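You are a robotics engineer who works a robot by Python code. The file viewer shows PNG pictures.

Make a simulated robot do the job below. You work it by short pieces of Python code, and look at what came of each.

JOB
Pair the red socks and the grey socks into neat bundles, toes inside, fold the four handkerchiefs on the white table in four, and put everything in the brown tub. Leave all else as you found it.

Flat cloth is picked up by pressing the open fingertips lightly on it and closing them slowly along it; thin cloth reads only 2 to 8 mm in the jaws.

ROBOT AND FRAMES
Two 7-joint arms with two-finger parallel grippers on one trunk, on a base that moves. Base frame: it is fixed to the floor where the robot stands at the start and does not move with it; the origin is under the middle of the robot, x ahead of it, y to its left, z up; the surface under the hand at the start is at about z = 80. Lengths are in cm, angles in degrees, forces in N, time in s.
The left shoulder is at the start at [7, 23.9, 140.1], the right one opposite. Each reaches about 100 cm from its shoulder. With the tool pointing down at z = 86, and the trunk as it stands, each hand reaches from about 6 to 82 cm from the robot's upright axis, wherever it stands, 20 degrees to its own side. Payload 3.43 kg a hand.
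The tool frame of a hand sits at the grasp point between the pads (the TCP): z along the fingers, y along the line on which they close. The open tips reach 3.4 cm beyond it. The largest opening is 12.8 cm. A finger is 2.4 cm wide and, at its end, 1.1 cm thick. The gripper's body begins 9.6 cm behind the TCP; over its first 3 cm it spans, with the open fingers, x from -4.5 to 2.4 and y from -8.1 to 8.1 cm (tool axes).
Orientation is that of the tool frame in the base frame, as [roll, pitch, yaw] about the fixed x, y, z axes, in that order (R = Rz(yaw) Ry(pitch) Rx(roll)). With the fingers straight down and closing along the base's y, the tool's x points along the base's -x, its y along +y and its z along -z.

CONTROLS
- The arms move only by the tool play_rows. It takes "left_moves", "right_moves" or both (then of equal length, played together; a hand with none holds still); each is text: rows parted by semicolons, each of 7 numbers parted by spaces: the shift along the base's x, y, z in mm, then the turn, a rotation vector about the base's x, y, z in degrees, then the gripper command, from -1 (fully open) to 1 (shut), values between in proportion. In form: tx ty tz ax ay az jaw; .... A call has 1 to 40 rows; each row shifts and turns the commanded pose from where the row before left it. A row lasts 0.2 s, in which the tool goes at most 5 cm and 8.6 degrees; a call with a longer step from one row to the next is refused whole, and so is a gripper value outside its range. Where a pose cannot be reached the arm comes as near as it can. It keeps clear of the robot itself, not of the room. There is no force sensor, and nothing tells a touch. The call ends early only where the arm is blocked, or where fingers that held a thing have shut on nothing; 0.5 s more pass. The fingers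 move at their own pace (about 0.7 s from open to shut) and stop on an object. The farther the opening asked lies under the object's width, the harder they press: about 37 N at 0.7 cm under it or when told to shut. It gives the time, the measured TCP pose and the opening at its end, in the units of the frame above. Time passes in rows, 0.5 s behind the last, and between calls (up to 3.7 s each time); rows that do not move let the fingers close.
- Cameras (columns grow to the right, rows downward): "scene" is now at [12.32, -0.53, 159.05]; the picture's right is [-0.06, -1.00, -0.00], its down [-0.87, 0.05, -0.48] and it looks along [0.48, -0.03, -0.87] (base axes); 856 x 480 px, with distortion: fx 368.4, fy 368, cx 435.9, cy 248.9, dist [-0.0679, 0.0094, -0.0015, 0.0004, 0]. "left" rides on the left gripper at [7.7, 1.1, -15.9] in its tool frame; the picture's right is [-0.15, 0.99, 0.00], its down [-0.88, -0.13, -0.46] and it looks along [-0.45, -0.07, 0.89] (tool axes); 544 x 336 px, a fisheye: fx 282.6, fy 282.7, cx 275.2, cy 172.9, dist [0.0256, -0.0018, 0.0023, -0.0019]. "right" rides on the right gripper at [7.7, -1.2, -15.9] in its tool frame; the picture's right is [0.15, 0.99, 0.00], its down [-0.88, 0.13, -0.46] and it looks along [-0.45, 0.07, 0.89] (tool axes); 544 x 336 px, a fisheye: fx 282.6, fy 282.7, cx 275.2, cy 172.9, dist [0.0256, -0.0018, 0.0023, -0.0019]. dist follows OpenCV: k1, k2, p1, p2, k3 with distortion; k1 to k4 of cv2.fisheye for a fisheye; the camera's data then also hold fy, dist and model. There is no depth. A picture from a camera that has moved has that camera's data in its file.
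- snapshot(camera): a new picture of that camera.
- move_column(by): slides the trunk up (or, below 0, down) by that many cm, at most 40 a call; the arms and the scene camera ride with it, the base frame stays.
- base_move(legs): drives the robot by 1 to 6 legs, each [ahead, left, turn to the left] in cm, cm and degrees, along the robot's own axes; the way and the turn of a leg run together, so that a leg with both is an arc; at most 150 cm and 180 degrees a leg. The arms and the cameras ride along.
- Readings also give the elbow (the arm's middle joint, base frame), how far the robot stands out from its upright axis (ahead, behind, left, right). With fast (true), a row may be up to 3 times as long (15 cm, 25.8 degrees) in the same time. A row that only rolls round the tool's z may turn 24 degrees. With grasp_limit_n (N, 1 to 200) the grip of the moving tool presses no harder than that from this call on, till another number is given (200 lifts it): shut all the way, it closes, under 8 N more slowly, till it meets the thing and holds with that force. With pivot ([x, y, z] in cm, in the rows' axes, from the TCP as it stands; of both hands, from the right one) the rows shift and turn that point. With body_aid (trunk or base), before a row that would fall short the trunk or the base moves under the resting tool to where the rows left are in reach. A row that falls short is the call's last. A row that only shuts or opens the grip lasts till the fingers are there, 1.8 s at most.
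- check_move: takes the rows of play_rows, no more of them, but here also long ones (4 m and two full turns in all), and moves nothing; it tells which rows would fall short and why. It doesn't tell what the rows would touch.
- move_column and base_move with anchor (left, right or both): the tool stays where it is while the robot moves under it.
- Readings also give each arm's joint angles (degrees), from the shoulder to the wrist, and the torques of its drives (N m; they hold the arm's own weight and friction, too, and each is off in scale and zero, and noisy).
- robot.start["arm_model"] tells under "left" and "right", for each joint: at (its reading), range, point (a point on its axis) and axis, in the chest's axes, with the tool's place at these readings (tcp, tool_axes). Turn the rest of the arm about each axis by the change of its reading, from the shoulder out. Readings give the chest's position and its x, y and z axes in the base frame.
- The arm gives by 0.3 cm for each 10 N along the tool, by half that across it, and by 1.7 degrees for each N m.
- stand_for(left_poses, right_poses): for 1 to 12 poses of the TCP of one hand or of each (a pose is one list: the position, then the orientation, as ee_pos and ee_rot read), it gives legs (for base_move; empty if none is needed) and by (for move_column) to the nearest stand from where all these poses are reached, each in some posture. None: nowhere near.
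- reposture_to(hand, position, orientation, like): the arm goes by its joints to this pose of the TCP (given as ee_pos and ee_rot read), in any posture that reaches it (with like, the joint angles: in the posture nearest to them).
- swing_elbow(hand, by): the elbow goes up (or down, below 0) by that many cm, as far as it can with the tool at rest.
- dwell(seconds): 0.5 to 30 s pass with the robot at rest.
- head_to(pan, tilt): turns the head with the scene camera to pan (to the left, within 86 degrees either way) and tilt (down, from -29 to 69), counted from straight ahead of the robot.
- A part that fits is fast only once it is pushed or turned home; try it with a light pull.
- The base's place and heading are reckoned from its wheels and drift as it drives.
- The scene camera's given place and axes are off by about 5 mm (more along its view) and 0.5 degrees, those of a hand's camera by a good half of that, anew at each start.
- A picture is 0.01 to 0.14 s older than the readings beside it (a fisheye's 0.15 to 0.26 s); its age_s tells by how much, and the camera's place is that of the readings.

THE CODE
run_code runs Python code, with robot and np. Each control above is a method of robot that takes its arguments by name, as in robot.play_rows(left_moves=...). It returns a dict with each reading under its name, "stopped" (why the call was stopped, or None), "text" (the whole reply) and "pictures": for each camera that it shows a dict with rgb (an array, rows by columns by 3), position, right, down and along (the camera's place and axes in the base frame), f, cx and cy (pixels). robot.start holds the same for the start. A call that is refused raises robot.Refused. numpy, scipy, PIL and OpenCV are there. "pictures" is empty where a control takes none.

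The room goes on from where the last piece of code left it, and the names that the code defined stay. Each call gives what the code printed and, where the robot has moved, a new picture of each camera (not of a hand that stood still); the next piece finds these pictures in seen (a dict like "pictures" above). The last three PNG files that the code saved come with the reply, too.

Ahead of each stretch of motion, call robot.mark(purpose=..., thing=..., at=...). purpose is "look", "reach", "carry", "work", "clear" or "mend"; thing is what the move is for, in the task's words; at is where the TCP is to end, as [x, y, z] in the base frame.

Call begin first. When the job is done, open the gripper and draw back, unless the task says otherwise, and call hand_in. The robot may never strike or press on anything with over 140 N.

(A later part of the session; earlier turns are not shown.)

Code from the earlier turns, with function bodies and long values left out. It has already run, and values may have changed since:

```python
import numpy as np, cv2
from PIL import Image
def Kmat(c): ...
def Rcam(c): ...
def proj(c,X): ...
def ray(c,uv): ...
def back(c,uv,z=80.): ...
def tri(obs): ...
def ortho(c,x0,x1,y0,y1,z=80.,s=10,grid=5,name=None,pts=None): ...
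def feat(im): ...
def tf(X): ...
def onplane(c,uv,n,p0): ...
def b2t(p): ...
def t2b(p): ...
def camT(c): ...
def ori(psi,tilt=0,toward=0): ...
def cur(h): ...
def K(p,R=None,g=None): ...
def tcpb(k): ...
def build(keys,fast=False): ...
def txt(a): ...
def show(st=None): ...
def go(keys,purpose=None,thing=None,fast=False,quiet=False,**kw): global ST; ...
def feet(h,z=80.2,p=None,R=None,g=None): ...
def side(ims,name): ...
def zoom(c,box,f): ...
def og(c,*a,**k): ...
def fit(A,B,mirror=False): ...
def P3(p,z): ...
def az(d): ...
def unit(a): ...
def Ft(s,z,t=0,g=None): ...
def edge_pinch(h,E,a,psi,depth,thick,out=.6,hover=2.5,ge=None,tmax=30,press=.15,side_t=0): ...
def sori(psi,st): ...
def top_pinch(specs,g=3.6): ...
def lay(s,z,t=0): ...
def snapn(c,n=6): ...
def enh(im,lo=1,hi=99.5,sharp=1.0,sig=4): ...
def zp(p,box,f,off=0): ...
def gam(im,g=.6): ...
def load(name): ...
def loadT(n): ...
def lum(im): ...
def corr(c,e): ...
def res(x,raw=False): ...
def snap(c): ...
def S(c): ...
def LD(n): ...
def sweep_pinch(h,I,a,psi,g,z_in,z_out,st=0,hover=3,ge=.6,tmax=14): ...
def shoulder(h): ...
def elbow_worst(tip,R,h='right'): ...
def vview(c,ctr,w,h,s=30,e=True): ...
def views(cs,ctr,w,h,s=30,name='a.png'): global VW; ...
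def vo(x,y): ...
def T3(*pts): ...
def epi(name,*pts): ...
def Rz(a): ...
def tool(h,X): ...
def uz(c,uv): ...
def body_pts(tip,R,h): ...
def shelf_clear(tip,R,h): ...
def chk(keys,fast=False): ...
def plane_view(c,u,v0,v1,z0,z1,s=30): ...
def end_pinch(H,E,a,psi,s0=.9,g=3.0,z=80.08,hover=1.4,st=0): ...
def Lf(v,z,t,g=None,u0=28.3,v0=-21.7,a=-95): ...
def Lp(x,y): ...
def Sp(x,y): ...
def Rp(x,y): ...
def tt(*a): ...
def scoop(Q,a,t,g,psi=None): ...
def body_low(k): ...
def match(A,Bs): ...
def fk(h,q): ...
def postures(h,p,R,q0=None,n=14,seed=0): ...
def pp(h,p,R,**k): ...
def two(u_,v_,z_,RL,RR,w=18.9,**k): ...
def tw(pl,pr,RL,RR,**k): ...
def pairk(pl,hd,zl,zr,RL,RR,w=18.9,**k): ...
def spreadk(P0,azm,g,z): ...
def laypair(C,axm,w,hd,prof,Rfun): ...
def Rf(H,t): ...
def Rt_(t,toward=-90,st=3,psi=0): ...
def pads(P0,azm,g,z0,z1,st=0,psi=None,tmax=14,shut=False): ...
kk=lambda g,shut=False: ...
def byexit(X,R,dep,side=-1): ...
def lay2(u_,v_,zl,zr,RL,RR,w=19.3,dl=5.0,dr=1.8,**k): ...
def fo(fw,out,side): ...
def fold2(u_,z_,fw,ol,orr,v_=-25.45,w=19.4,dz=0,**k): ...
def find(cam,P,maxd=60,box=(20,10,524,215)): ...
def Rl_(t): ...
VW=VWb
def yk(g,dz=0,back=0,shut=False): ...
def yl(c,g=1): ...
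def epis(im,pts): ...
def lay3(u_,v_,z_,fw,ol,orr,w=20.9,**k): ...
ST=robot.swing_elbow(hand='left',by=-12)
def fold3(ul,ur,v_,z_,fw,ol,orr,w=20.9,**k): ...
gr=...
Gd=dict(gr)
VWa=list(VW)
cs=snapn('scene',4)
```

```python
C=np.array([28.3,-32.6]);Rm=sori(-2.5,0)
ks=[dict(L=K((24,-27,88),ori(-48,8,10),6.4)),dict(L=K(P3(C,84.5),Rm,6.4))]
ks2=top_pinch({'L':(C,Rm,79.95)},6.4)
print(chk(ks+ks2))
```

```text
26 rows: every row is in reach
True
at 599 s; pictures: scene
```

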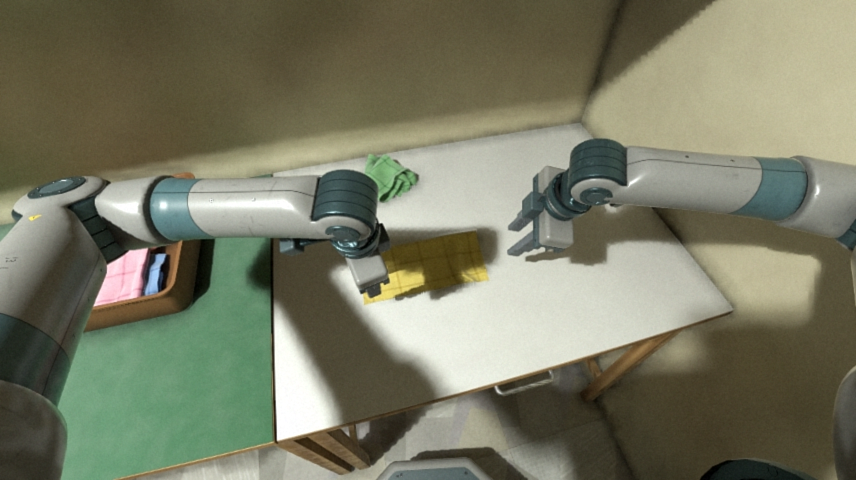

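```python
go(ks,'reach','yellow handkerchief')
cl=snapn('left',4);cr=snapn('right',4);cs=snapn('scene',4)
side([og(cl,15,42,-50,-15,z=80.4,s=20),og(cr,15,42,-50,-15,z=80.4,s=20)],'a.png')
```

```text
left err [0.05 0.09 0.  ] 0.4
left tip [ 28.35 -32.51  84.5 ] fingers [-0.  0. -1.] open 6.37 elbow [ 21.   0. 108.] q [62, 14, -74, 90, 63, -98, 80] tq [26.14, -1.5, 8.08, 3.75]
right tip [ 23.09 -50.13  89.93] fingers [ 0.35  0.13 -0.93] open 4.07 elbow [ -5. -81. 119.] q [75, 50, -92, 123, 59, -68, -6] tq [20.27, 1.4, 8.61, 1.96]
t 602.3 chest z 127.13 stopped: None
at 602 s; pictures: scene, left, a.png
```

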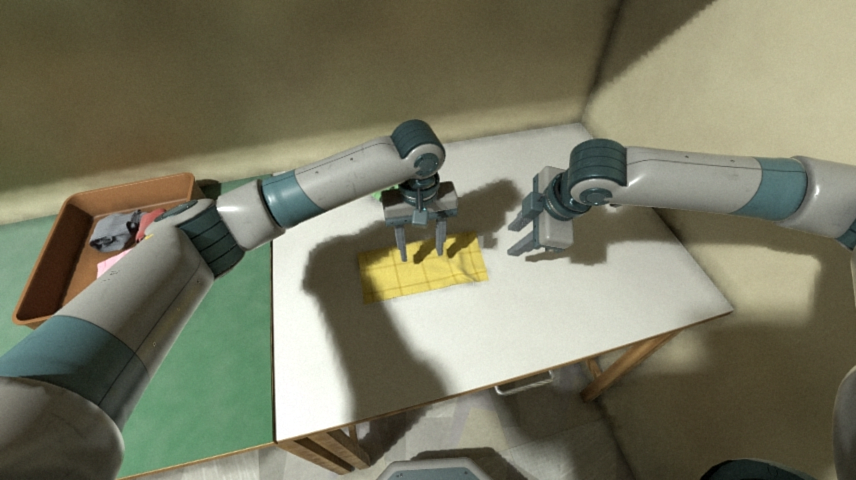

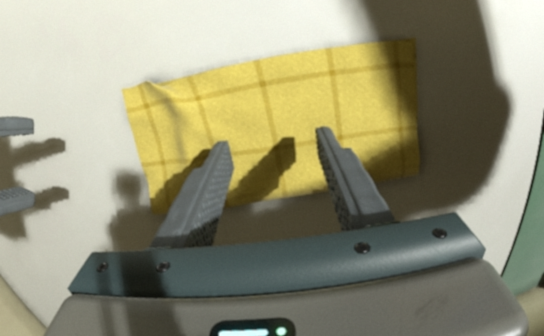

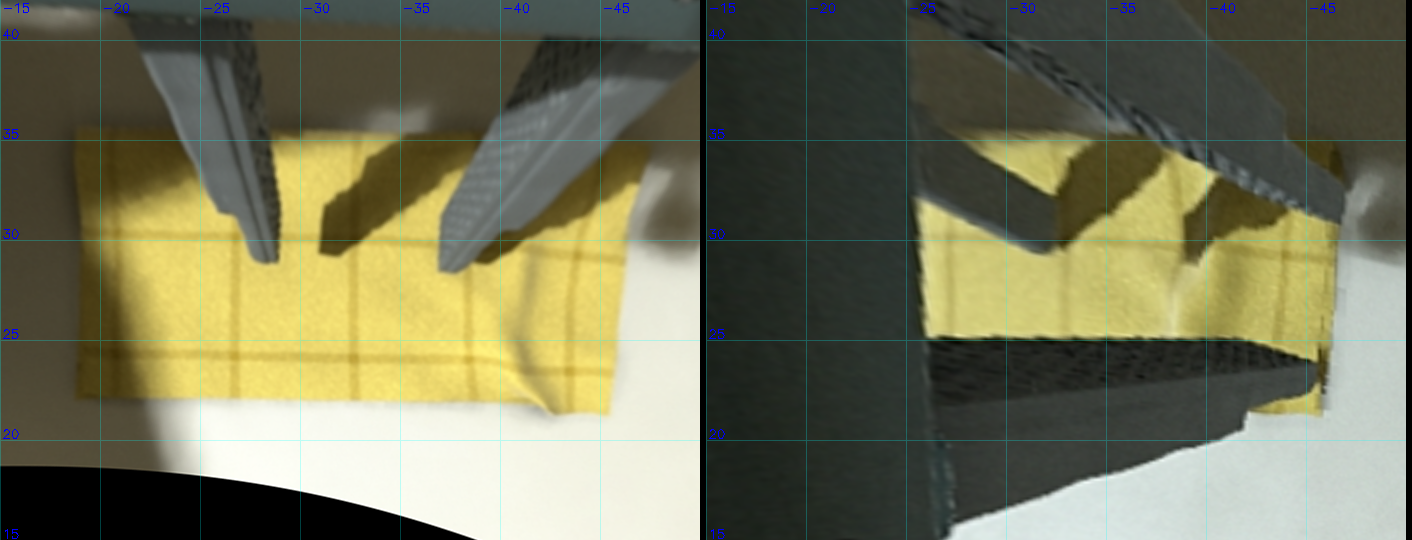

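```python
C=np.array([28.6,-32.75]);Rm=sori(-1.5,0)
go(top_pinch({'L':(C,Rm,79.95)},6.4),'reach','yellow handkerchief')
if ST['left_opening']>0.25:
    go([dict(L=K(P3(C,80.5)),n=1),dict(L=K(P3(C,86)),v=2.5),dict(L=K(P3(C+[0,1],96)),v=3)],'work','yellow handkerchief')
cs=snapn('scene',4);cr=snapn('right',4)
side([zoom(cs,(330,150,530,330),4),zoom(cr,(100,0,450,260),2.5)],'a.png')
```

```text
left err [ 0.04 -0.05  0.17] 0.2
left tip [ 28.64 -32.8   80.12] fingers [ 0.  0. -1.] open 0.23 elbow [ 20.   0. 106.] q [59, 13, -75, 86, 59, -95, 79] tq [22.59, -1.92, 6.29, 3.23]
right tip [ 23.06 -50.12  89.95] fingers [ 0.35  0.13 -0.93] open 4.07 elbow [ -5. -81. 119.] q [75, 50, -92, 123, 59, -68, -6] tq [20.34, 1.42, 8.47, 1.82]
t 606.4 chest z 127.13 stopped: None
at 606 s; pictures: scene, left, a.png
```

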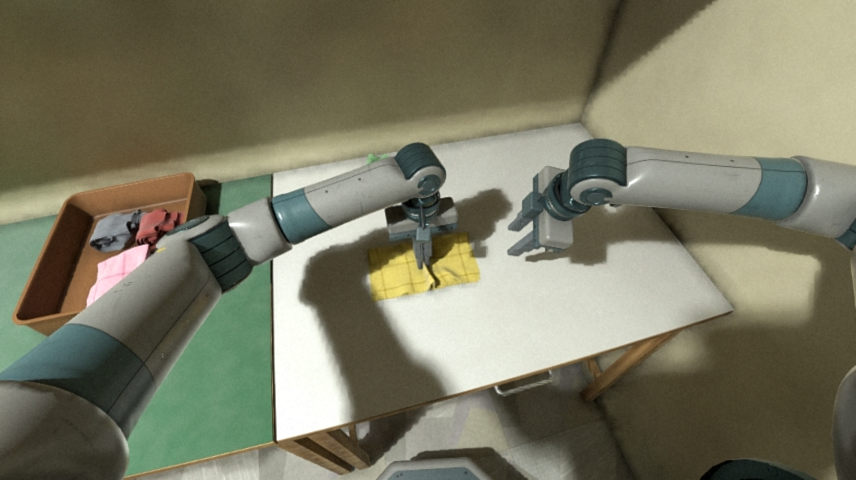

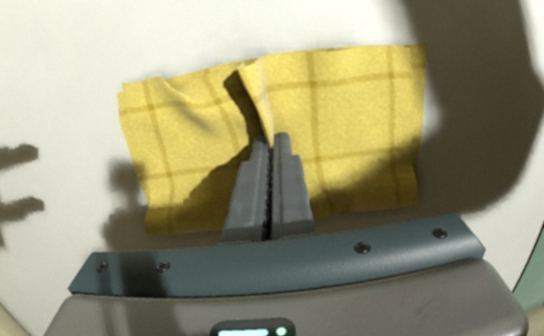

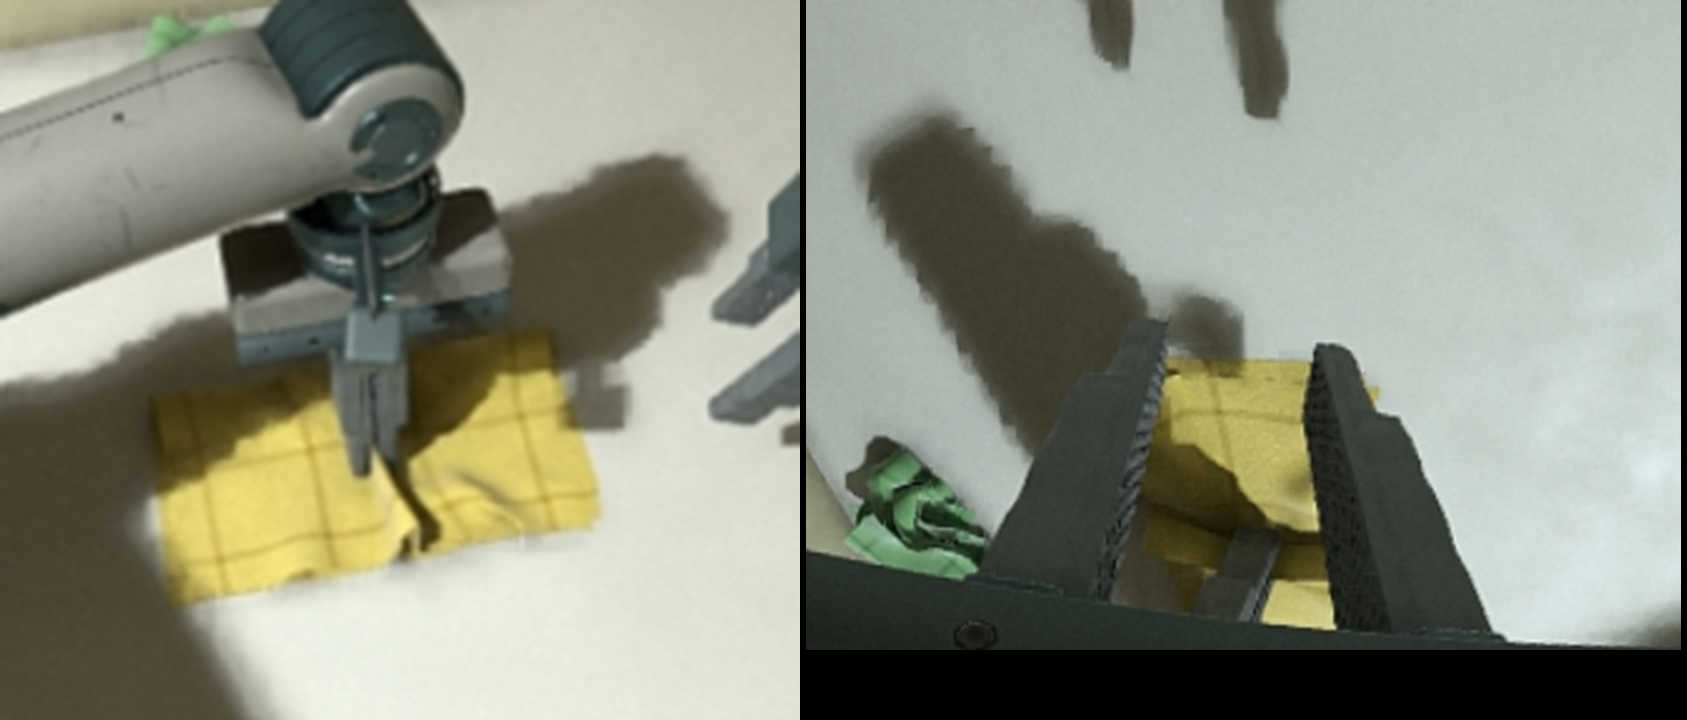

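```python
cl=snapn('left',6)
side([og(cl,15,42,-50,-15,z=80.4,s=26),zoom(cl,(180,30,340,170),5)],'a.png')
```

```text
at 606 s; pictures: a.png
```

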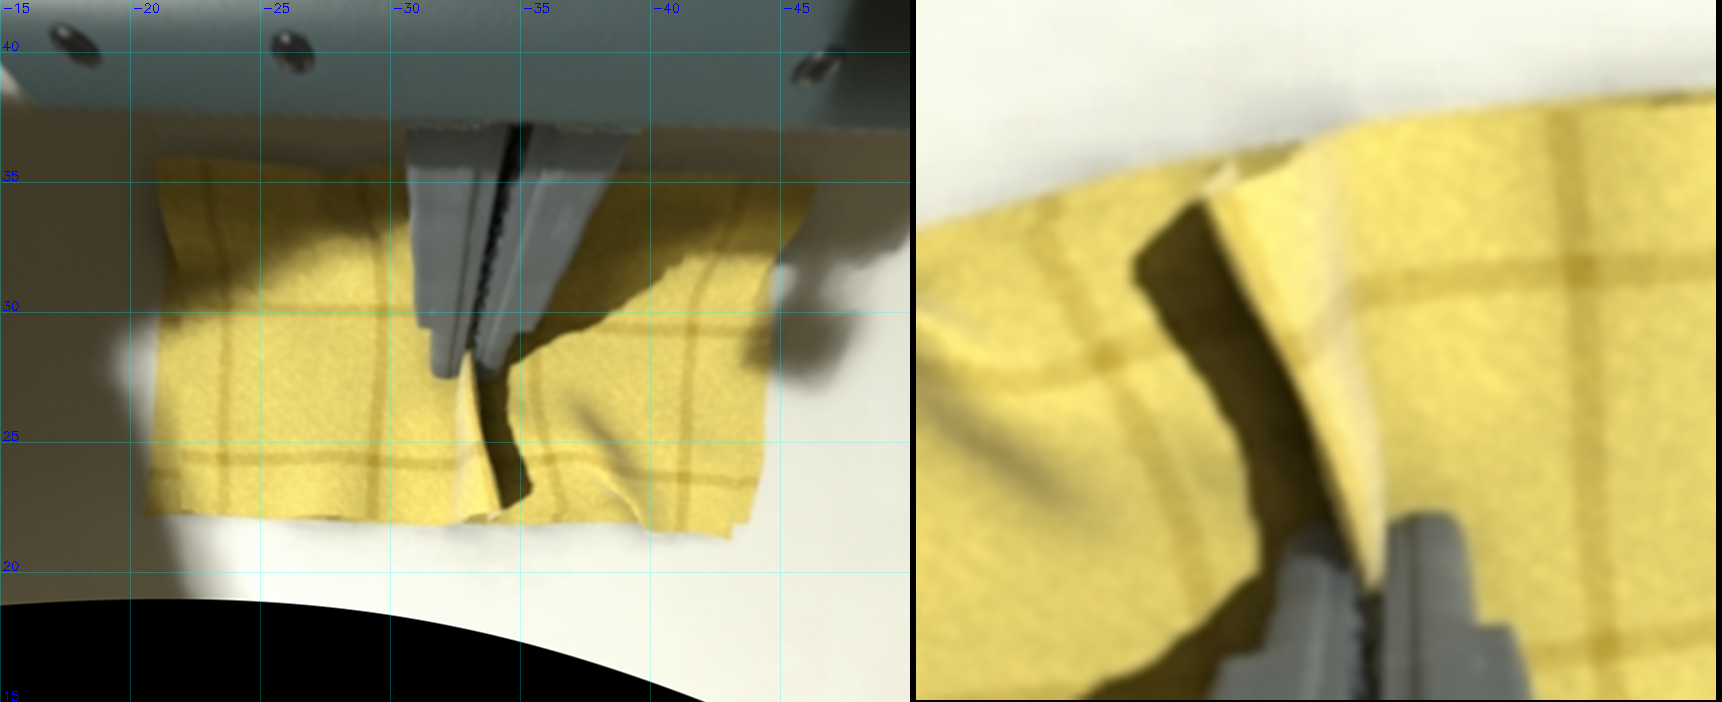

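```python
go([dict(L=K(P3(C,80.5)),n=1),dict(L=K(P3(C,85.5)),v=2.5)],'work','yellow handkerchief')
cs=snapn('scene',4);cr=snapn('right',4)
side([zoom(cs,(330,150,530,330),4),zoom(cr,(100,0,450,260),2.5)],'a.png')
```

```text
left err [-0.01  0.1  -0.17] 0.1
left tip [ 28.59 -32.65  85.33] fingers [ 0.  0. -1.] open 0.23 elbow [ 21.   0. 109.] q [63, 13, -73, 90, 63, -99, 82] tq [26.37, -2.39, 8.32, 3.67]
right tip [ 23.1  -50.13  89.95] fingers [ 0.35  0.13 -0.93] open 4.07 elbow [ -5. -81. 119.] q [75, 50, -92, 123, 59, -68, -6] tq [20.0, 1.32, 8.57, 1.97]
t 607.6 chest z 127.09 stopped: None
at 608 s; pictures: scene, left, a.png
```

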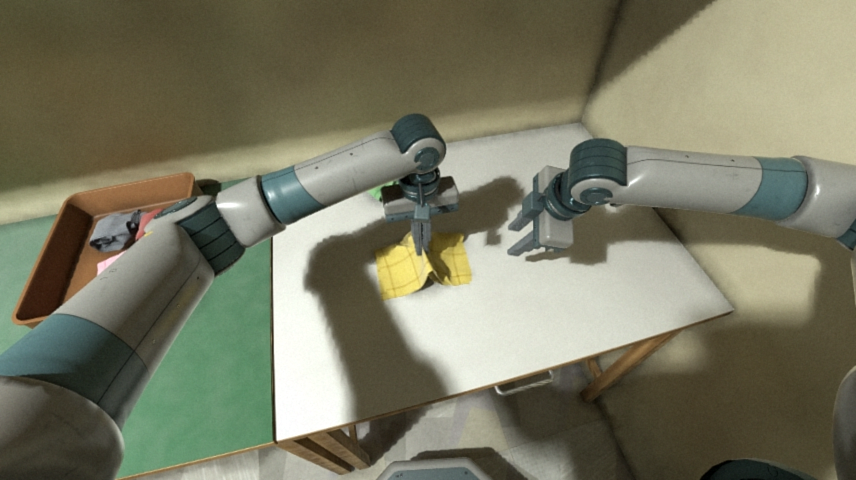

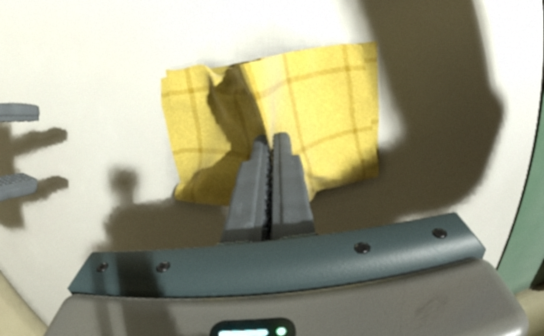

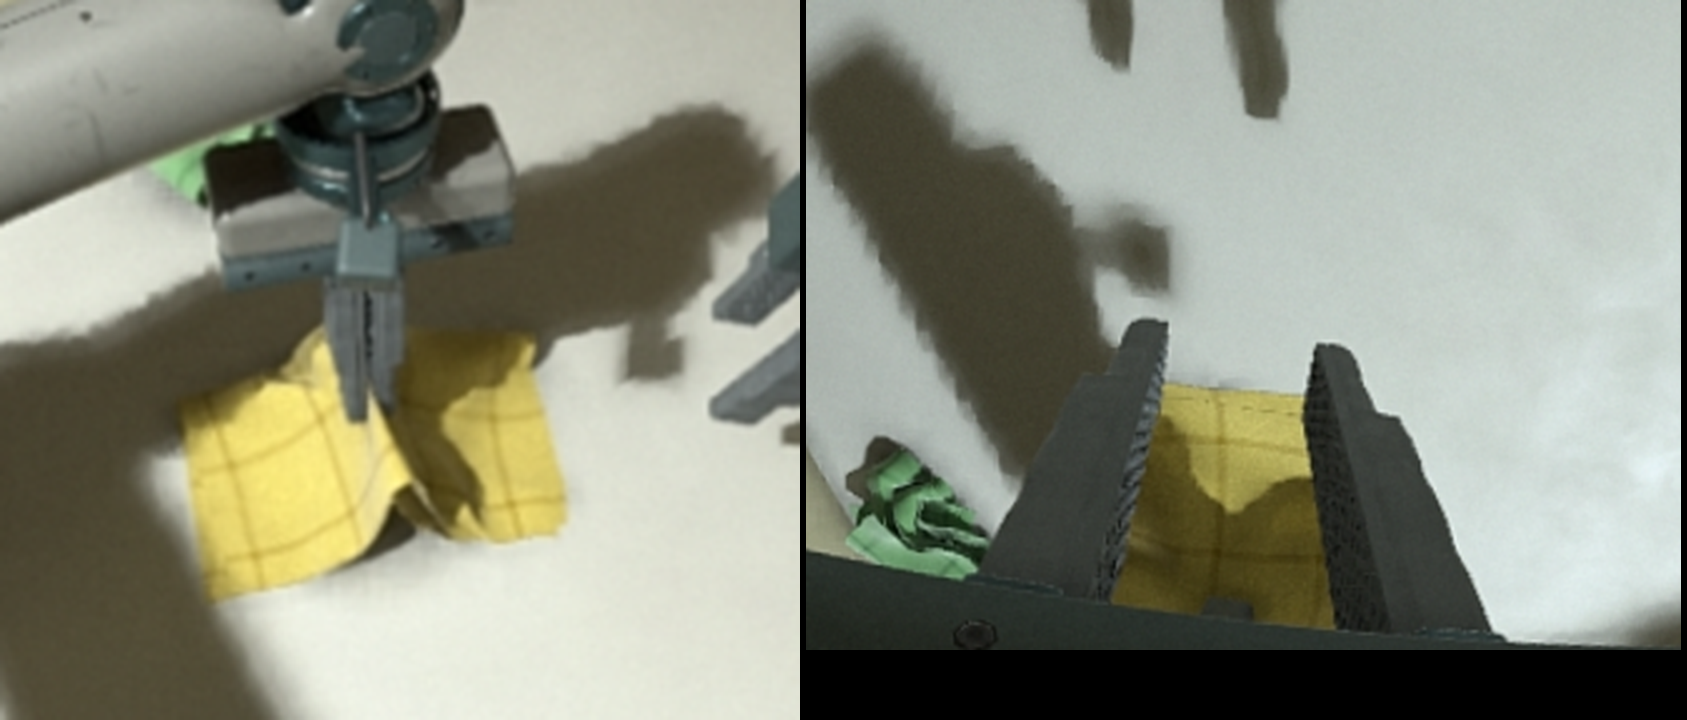

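```python
go([dict(L=K(P3(C,91)),v=2.5),dict(L=K(P3(C+[.5,1.5],97)),v=3)],'work','yellow handkerchief')
cs=snapn('scene',4);cr=snapn('right',4);cl=snapn('left',4)
side([zoom(cs,(330,130,530,310),4),zoom(cl,(150,20,400,220),3.5)],'a.png')
```

```text
left err [-0.03 -0.02  0.04] 0.1
left tip [ 29.07 -31.27  97.04] fingers [ 0.  0. -1.] open 0.23 elbow [ 24.   2. 119.] q [78, 17, -78, 96, 79, -100, 87] tq [28.06, -1.32, 8.57, 1.18]
right tip [ 23.08 -50.12  89.93] fingers [ 0.35  0.13 -0.93] open 4.07 elbow [ -5. -81. 119.] q [75, 50, -92, 123, 59, -68, -6] tq [20.38, 1.59, 8.57, 2.05]
t 609.5 chest z 127.08 stopped: None
at 610 s; pictures: scene, left, a.png
```

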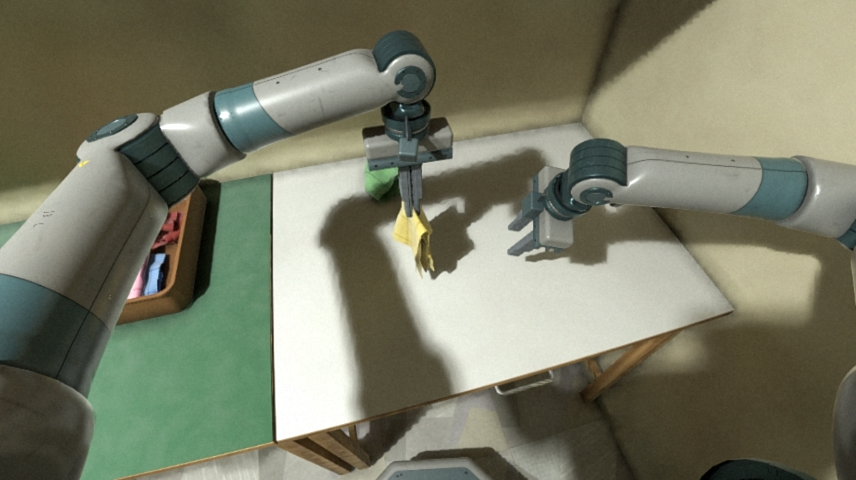

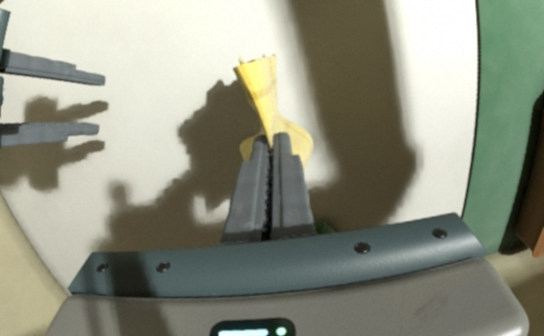

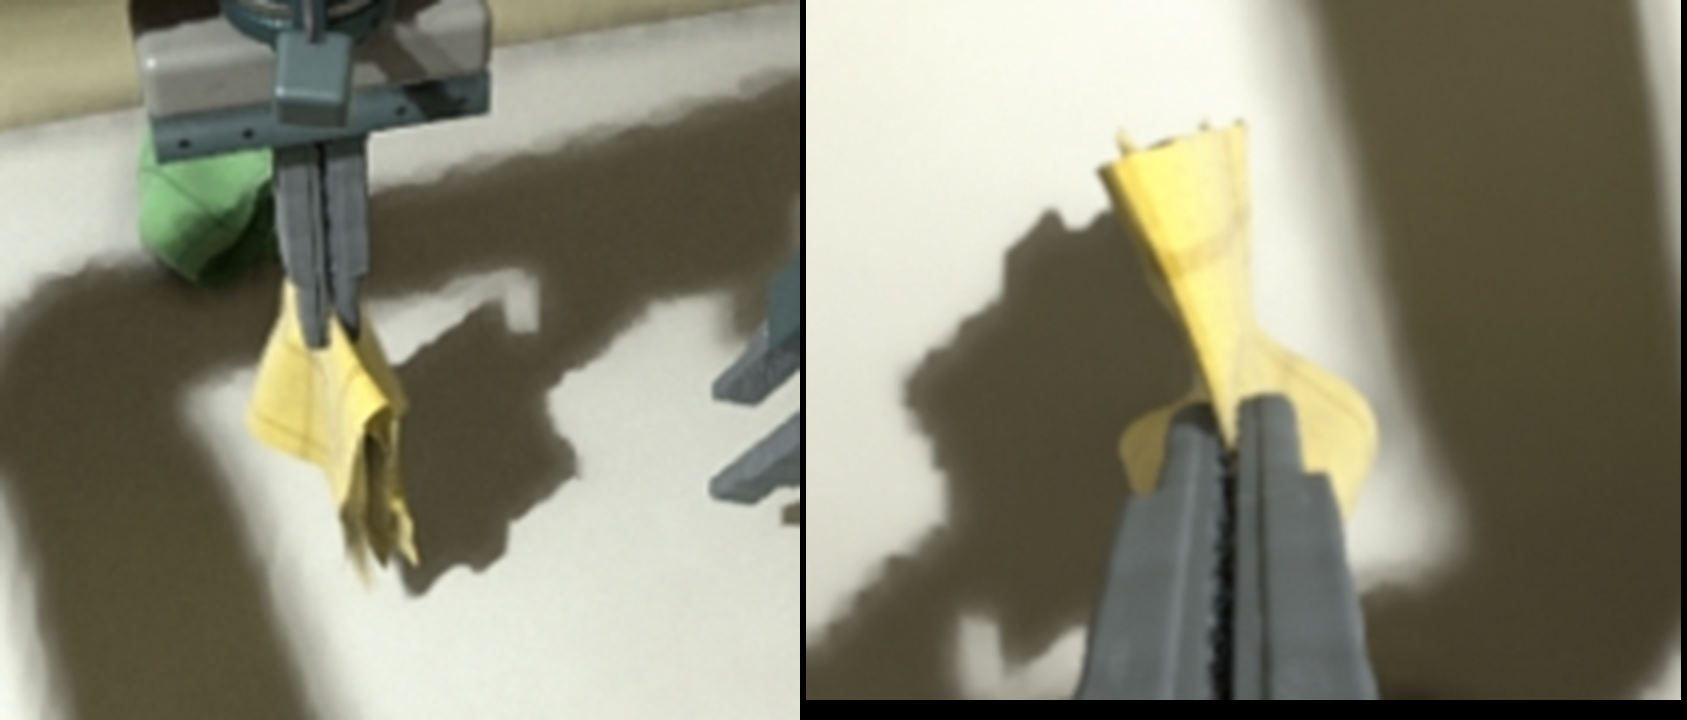

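```python
VW=VWa
X1=T3((268,241),(686,236),(1092,226),(1457,175))
X2=T3((632,210),(1020,207),(1390,208))
print(list(Gd.keys()))
views([Gd['405_right'],Gd['694_right'],Gd['724_right'],Gd['694_left']],(55,-32,84),14,14,s=30,name='a.png')
views([Gd['422_right'],Gd['743_left'],Gd['243_left']],(55,-32,84),14,14,s=40,name='b.png')
```

```text
[ 55.5 -35.6  84.6] [1.2, 0.3, 0.4, 1.2]
[ 56.2 -33.3  84.1] [1.2, 1.0, 0.1]
['405_right', '422_right', '694_right', '724_right', '019_left', '070_left', '094_left', '101_left', '243_left', '422_left', '694_left', '743_left', '770_left', '1147_left']
at 610 s; pictures: a.png, b.png
```

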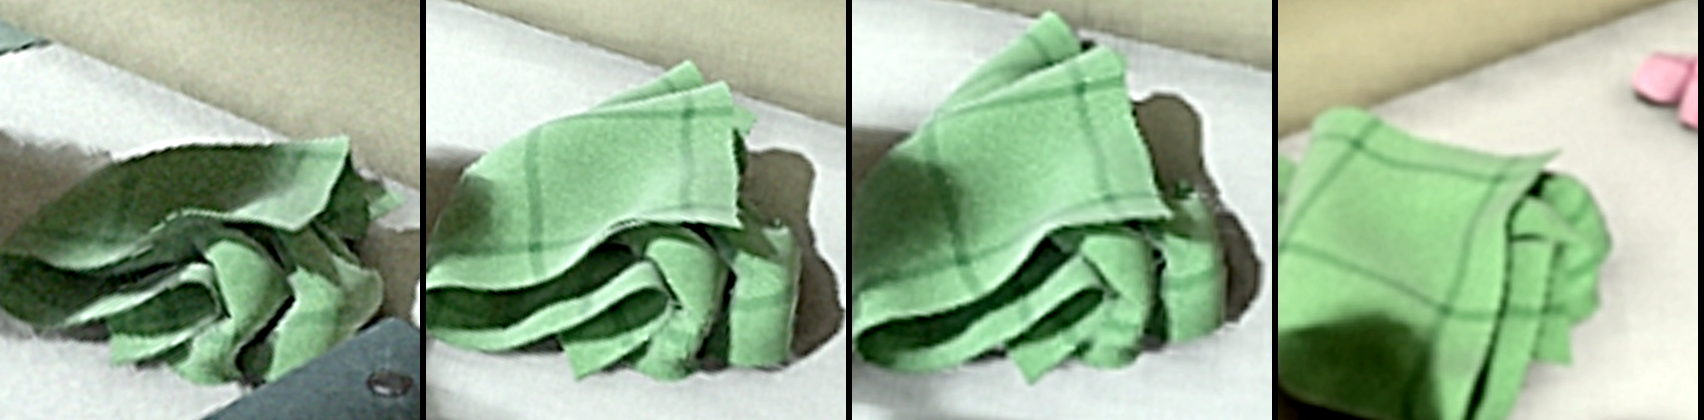

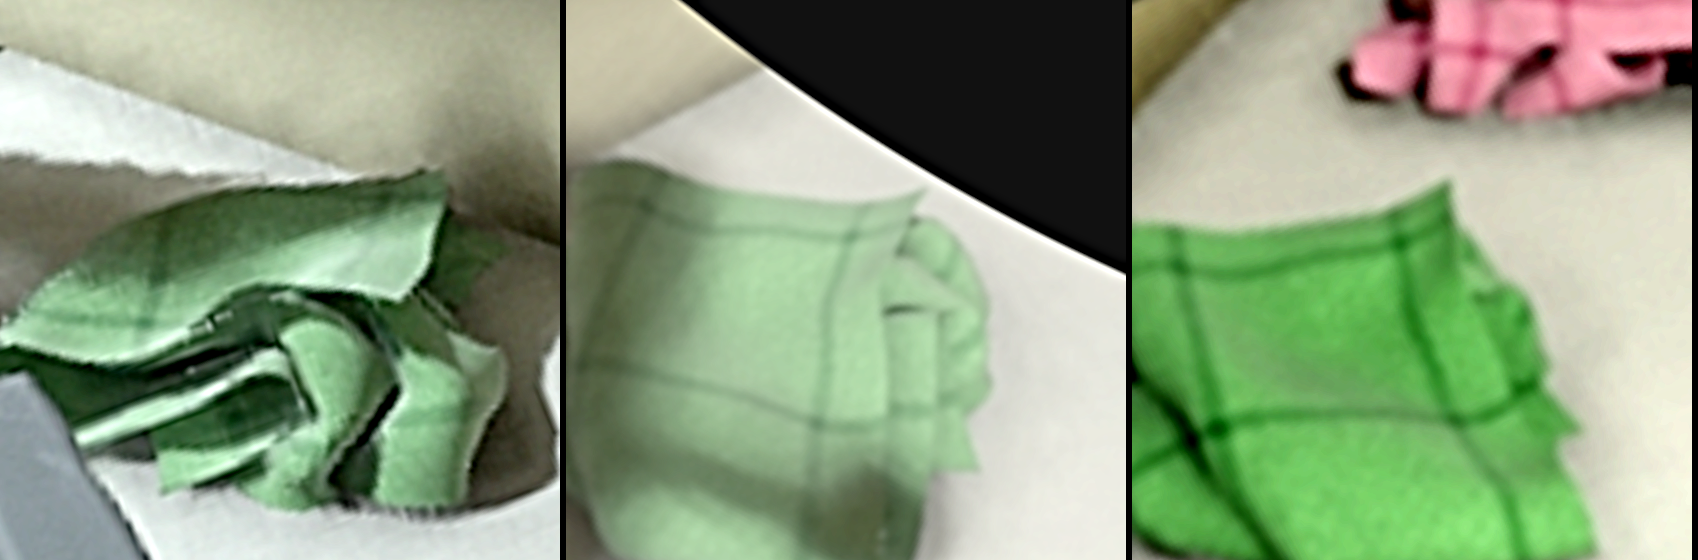

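```python
e1=T3((322,232) ,(738,226),(1170,218),(1562,150)) if False else None
views([Gd['405_right'],Gd['694_right'],Gd['724_right'],Gd['694_left']],(55,-32,84),14,14,s=30,name='a.png')
print('corner');Xg=T3((312,232),(737,226),(1170,218),(1562,150))
print('cross');T3((685,198),(1100,188),(1500,178))
print('near edge bump');T3((205,213),(630,222),(1062,227))
print('second corner');T3((112,365),(579,381),(1030,383),(1571,365))
print('lump1 top');T3((235,243),(672,238),(1108,238),(1532,205))
for psi,t,a in[(135,65,45),(130,62,40),(-45,65,45)]:
    R=ori(psi,t,a);print(psi,np.round(R,2).tolist());pp('right',np.array([56.3,-33.6,84.3]),R)
```

```text
corner
[ 55.7 -35.7  84.5] [2.8, 2.3, 1.4, 1.2]
cross
[ 56.  -33.1  84.3] [1.3, 1.3, 0.9]
near edge bump
[ 54.4 -32.3  84.1] [1.6, 0.8, 0.8]
second corner
[ 50.7 -32.4  79.9] [1.3, 1.0, 0.1, 0.9]
lump1 top
[ 54.7 -33.7  83.6] [0.8, 1.1, 0.7, 0.3]
135 [[0.71, -0.3, 0.64], [-0.71, -0.3, 0.64], [-0.0, -0.91, -0.42]]
right [ 56.3 -33.6  84.3]
    [  6. -55. 102.] [51, 6, -43, 43, -88, 38, 24]
    [  9. -59. 110.] [67, 12, -97, 43, -14, 21, -3]
    [ 11. -58. 114.] [74, 10, -122, 43, 33, 23, -30]
130 [[0.64, -0.36, 0.68], [-0.77, -0.3, 0.57], [-0.0, -0.88, -0.47]]
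right [ 56.3 -33.6  84.3]
    [  4. -47.  98.] [43, -6, -6, 50, 50, -52, -150]
    [  7. -38. 102.] [48, -22, 39, 50, 19, -64, -171]
    [  7. -38. 102.] [48, -22, 39, 50, 19, -64, -171]
-45 [[-0.71, 0.3, 0.64], [0.71, 0.3, 0.64], [-0.0, 0.91, -0.42]]
right [ 56.3 -33.6  84.3]
    [  6. -55. 102.] [51, 6, -43, 43, 92, -38, 24]
    [  8. -58. 106.] [59, 11, -72, 43, 125, -27, 17]
    [  9. -59. 110.] [67, 12, -96, 43, 164, -21, -2]
at 610 s; pictures: a.png
```

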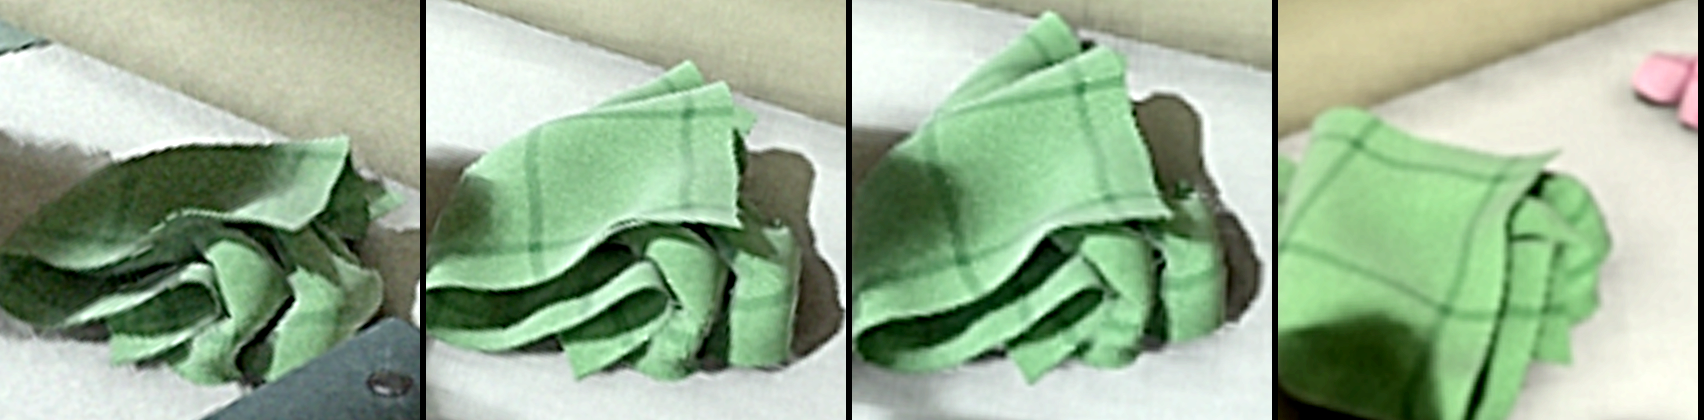

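```python
Rg=ori(135,65,45)
ks=[dict(L=K((32,-17,100.5),sori(-1,1)),R=K((25.5,-50.5,91),ori(80,26,24),3.6),v=4),
    dict(L=K((36,0,102),sori(0,2)),R=K((36,-49,92.5),ori(106,44,36),3.2),v=4),
    dict(L=K((38.8,16,101.5),sori(0,3)),R=K((47,-43.6,90.5),ori(128,60,43),3),v=3.6),
    dict(L=K((39.2,23.3,99),Rt_(0)),R=K((51,-39.9,88),Rg,3),v=2.2)]
print(chk(ks))
for k in ks: pp('left',k['L'][0],k['L'][1])
```

```text
left shelf clearance 6.5
right elbow at worst v [-81.9, -81.0, -74.6, -69.5]
18 rows: every row is in reach
True
left [ 32.  -17.  100.5]
    [ 22.  12. 114.] [68, 30, -56, 104, 74, -115, 76]
    [ 23.  16. 126.] [88, 35, -86, 104, 88, -92, 80]
    [ 22.  14. 138.] [109, 32, -117, 104, 101, -70, 78]
left [ 36.   0. 102.]
    [ 16.  26. 118.] [69, 50, -56, 104, 78, -109, 59]
    [ 16.  28. 130.] [97, 54, -97, 104, 92, -87, 61]
    [ 16.  26. 138.] [115, 50, -123, 104, 101, -72, 60]
left [ 38.8  16.  101.5]
    [ 11.  31. 114.] [53, 56, -30, 95, 68, -115, 34]
    [  9.  35. 126.] [85, 67, -82, 95, 87, -92, 39]
    [ 10.  33. 138.] [124, 61, -138, 95, 103, -70, 37]
left [39.2 23.3 99. ]
    [  8.  33. 114.] [47, 60, -26, 89, 67, -110, 24]
    [  7.  37. 126.] [85, 71, -85, 89, 87, -87, 29]
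    [  8.  34. 138.] [127, 63, -147, 89, 106, -65, 26]
at 610 s; pictures: scene
```

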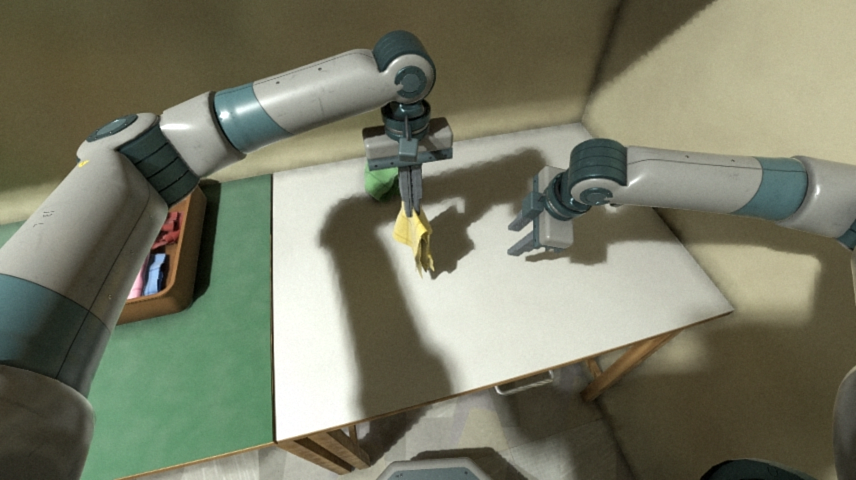

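```python
go(ks,'carry','yellow handkerchief',who='left')
cs=snapn('scene',4);cr=snapn('right',4);cl=snapn('left',4)
side([zoom(cs,(0,130,260,350),3.5),zoom(cl,(120,0,440,240),3)],'a.png')
```

```text
left err [ 0.01  0.02 -0.01] 0.4
right err [0.   0.07 0.05] 0.2
left tip [39.21 23.32 98.99] fingers [ 0.06 -0.   -1.  ] open 0.23 elbow [  6.  37. 124.] q [75, 71, -71, 90, 84, -92, 29] tq [18.52, 5.47, 9.57, 0.14]
right tip [ 51.   -39.83  88.05] fingers [ 0.64  0.64 -0.42] open 3.17 elbow [  2. -69. 107.] q [58, 27, -72, 66, 111, -24, -145] tq [26.33, 0.98, 8.57, 3.53]
t 615.6 chest z 127.03 stopped: None
at 617 s; pictures: scene, right, left, a.png
```

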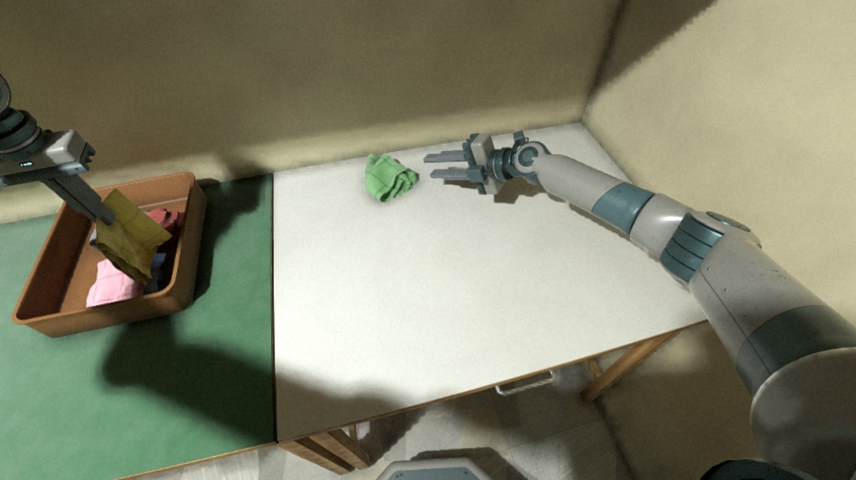

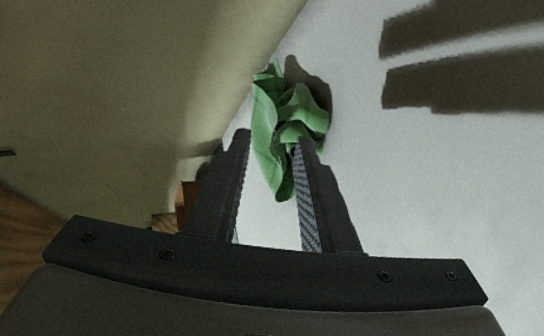

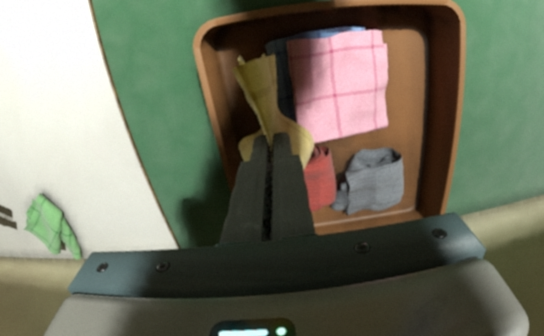

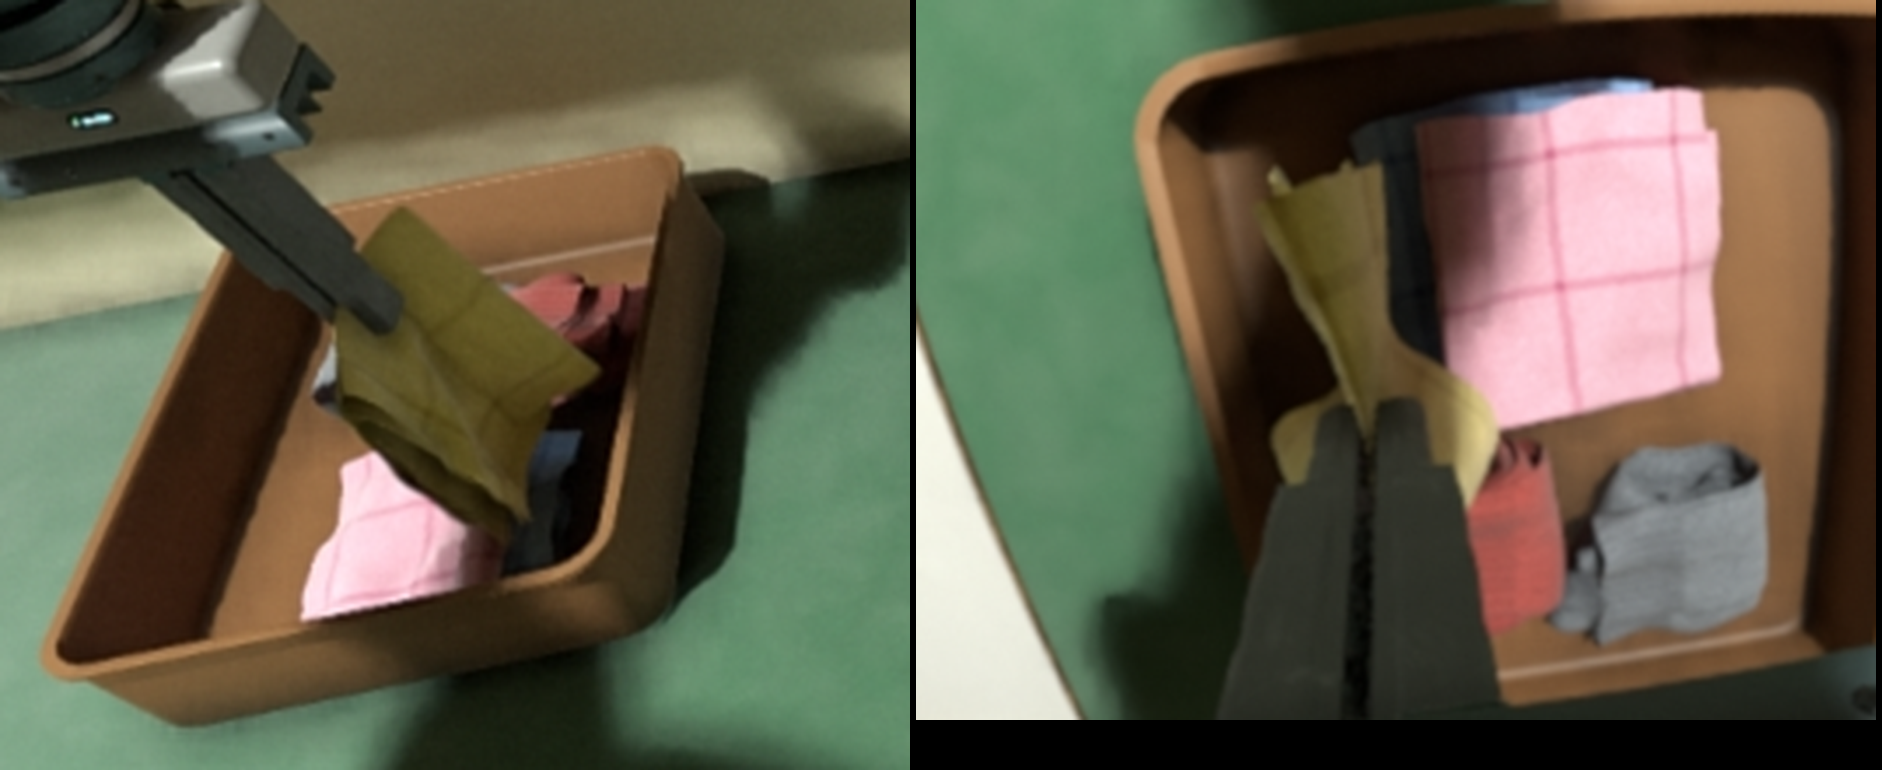

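```python
views([cs,cl],(39,29,87),30,30,s=27,name='a.png')
```

```text
at 617 s; pictures: a.png
```

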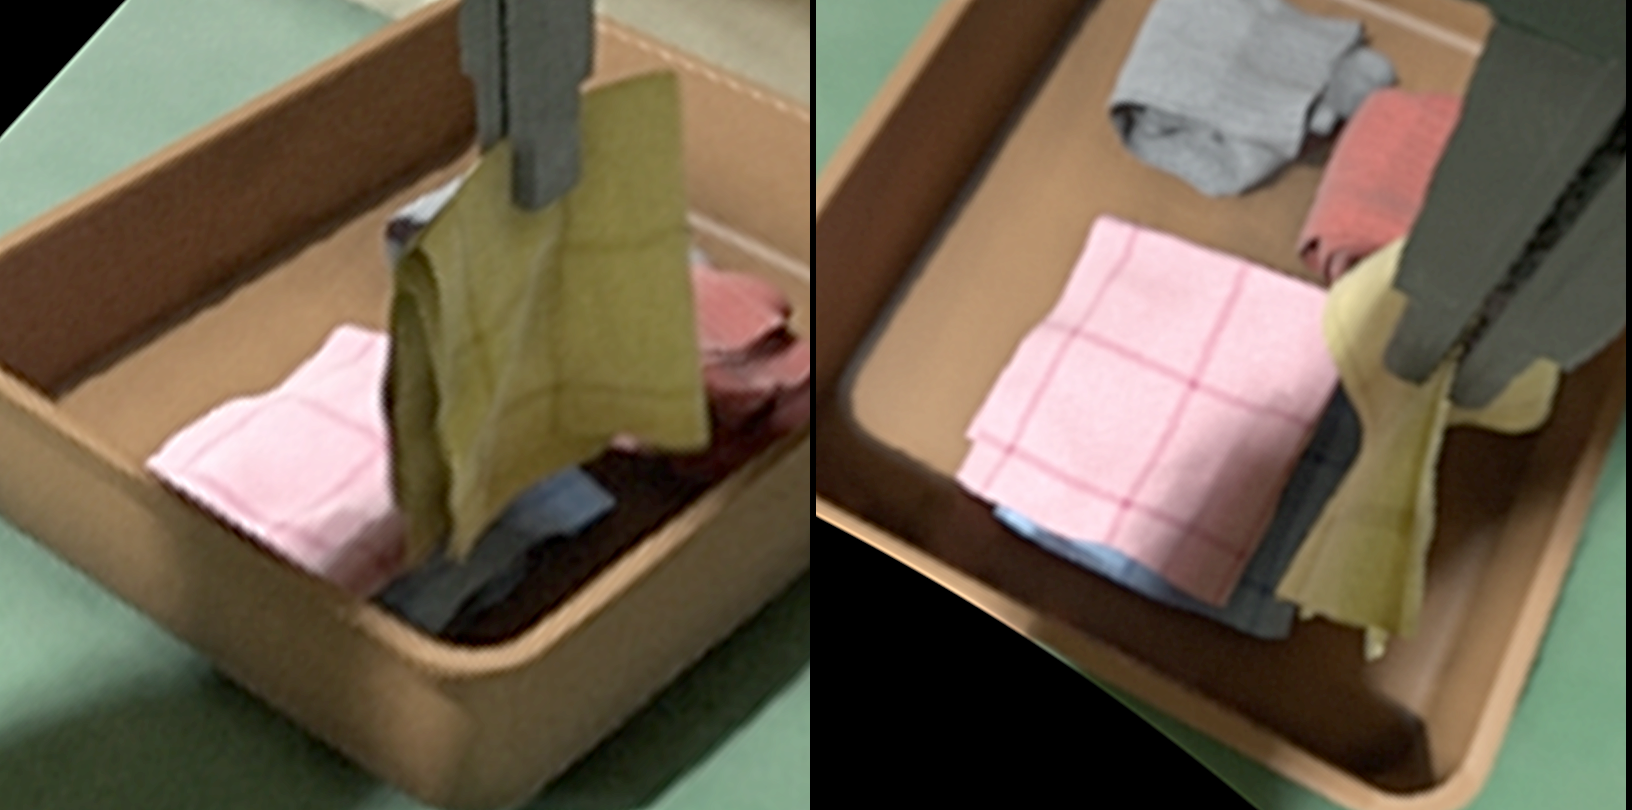

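```python
print('pink far-left');T3((343,325),(1100,217))
print('pink near-left');T3((147,463),(967,435))
print('pink cross');T3((283,397),(1069,333))
print('pink near cross');T3((283,525),(1127,503))
print('yellow near bottom R');T3((458,562),(1375,658))
print('yellow near bottom L');T3((412,565),(1282,598))
print('yellow near top');T3((412,250),(1345,622))
side([zoom(cl,(330,135,420,225),9)],'b.png')
```

```text
pink far-left
[45.9 38.8 82. ] [0.6, 0.9]
pink near-left
[34.5 38.9 81.4] [0.7, 0.9]
pink cross
[40.3 37.  82.3] [0.4, 0.5]
pink near cross
[34.7 31.2 82.5] [0.3, 0.4]
yellow near bottom R
[33.  20.6 88.3] [1.3, 2.2]
yellow near bottom L
[33.9 23.9 85.5] [0.1, 0.4]
yellow near top
[ 32.5  22.8 100.2] [1.0, 2.4]
at 617 s; pictures: b.png
```

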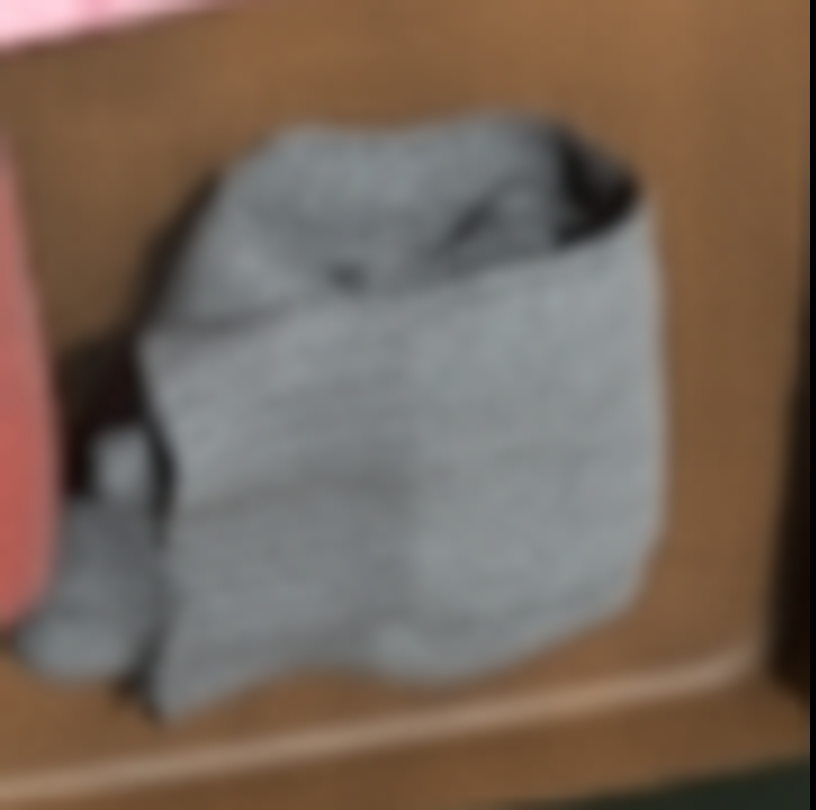

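```python
U=39.4
ks=[dict(L=K((U,22.6,95),Rt_(0)),v=2.5),dict(L=K((U,22.6,92.7),Rt_(0)),v=1.6),dict(L=K((U,25.8,91.4),Rt_(4)),v=1.6),dict(L=K((U,30.2,89.2),Rt_(11)),v=1.8),dict(L=K((U,34,86.6),Rt_(19)),v=1.8),dict(L=K((U,36.7,84.7),Rt_(25)),v=1.4)]
if chk(ks): go(ks,'carry','yellow handkerchief')
cs=snapn('scene',4);cl=snapn('left',4)
side([zoom(cs,(0,130,260,350),3.5),zoom(cl,(100,0,420,240),3)],'a.png')
```

```text
16 rows: every row is in reach
left err [ 0.01 -0.03 -0.05] 0.4
left tip [39.41 36.67 84.65] fingers [ 0.05 -0.42 -0.91] open 0.23 elbow [  8.  35. 118.] q [58, 65, -66, 38, 111, -83, -22] tq [18.37, 15.82, 5.13, 0.38]
right tip [ 50.99 -39.83  88.06] fingers [ 0.64  0.64 -0.42] open 3.17 elbow [  2. -69. 107.] q [57, 27, -72, 66, 112, -24, -145] tq [26.21, 1.97, 8.18, 4.3]
t 620.4 chest z 127.16 stopped: None
at 620 s; pictures: scene, left, a.png
```

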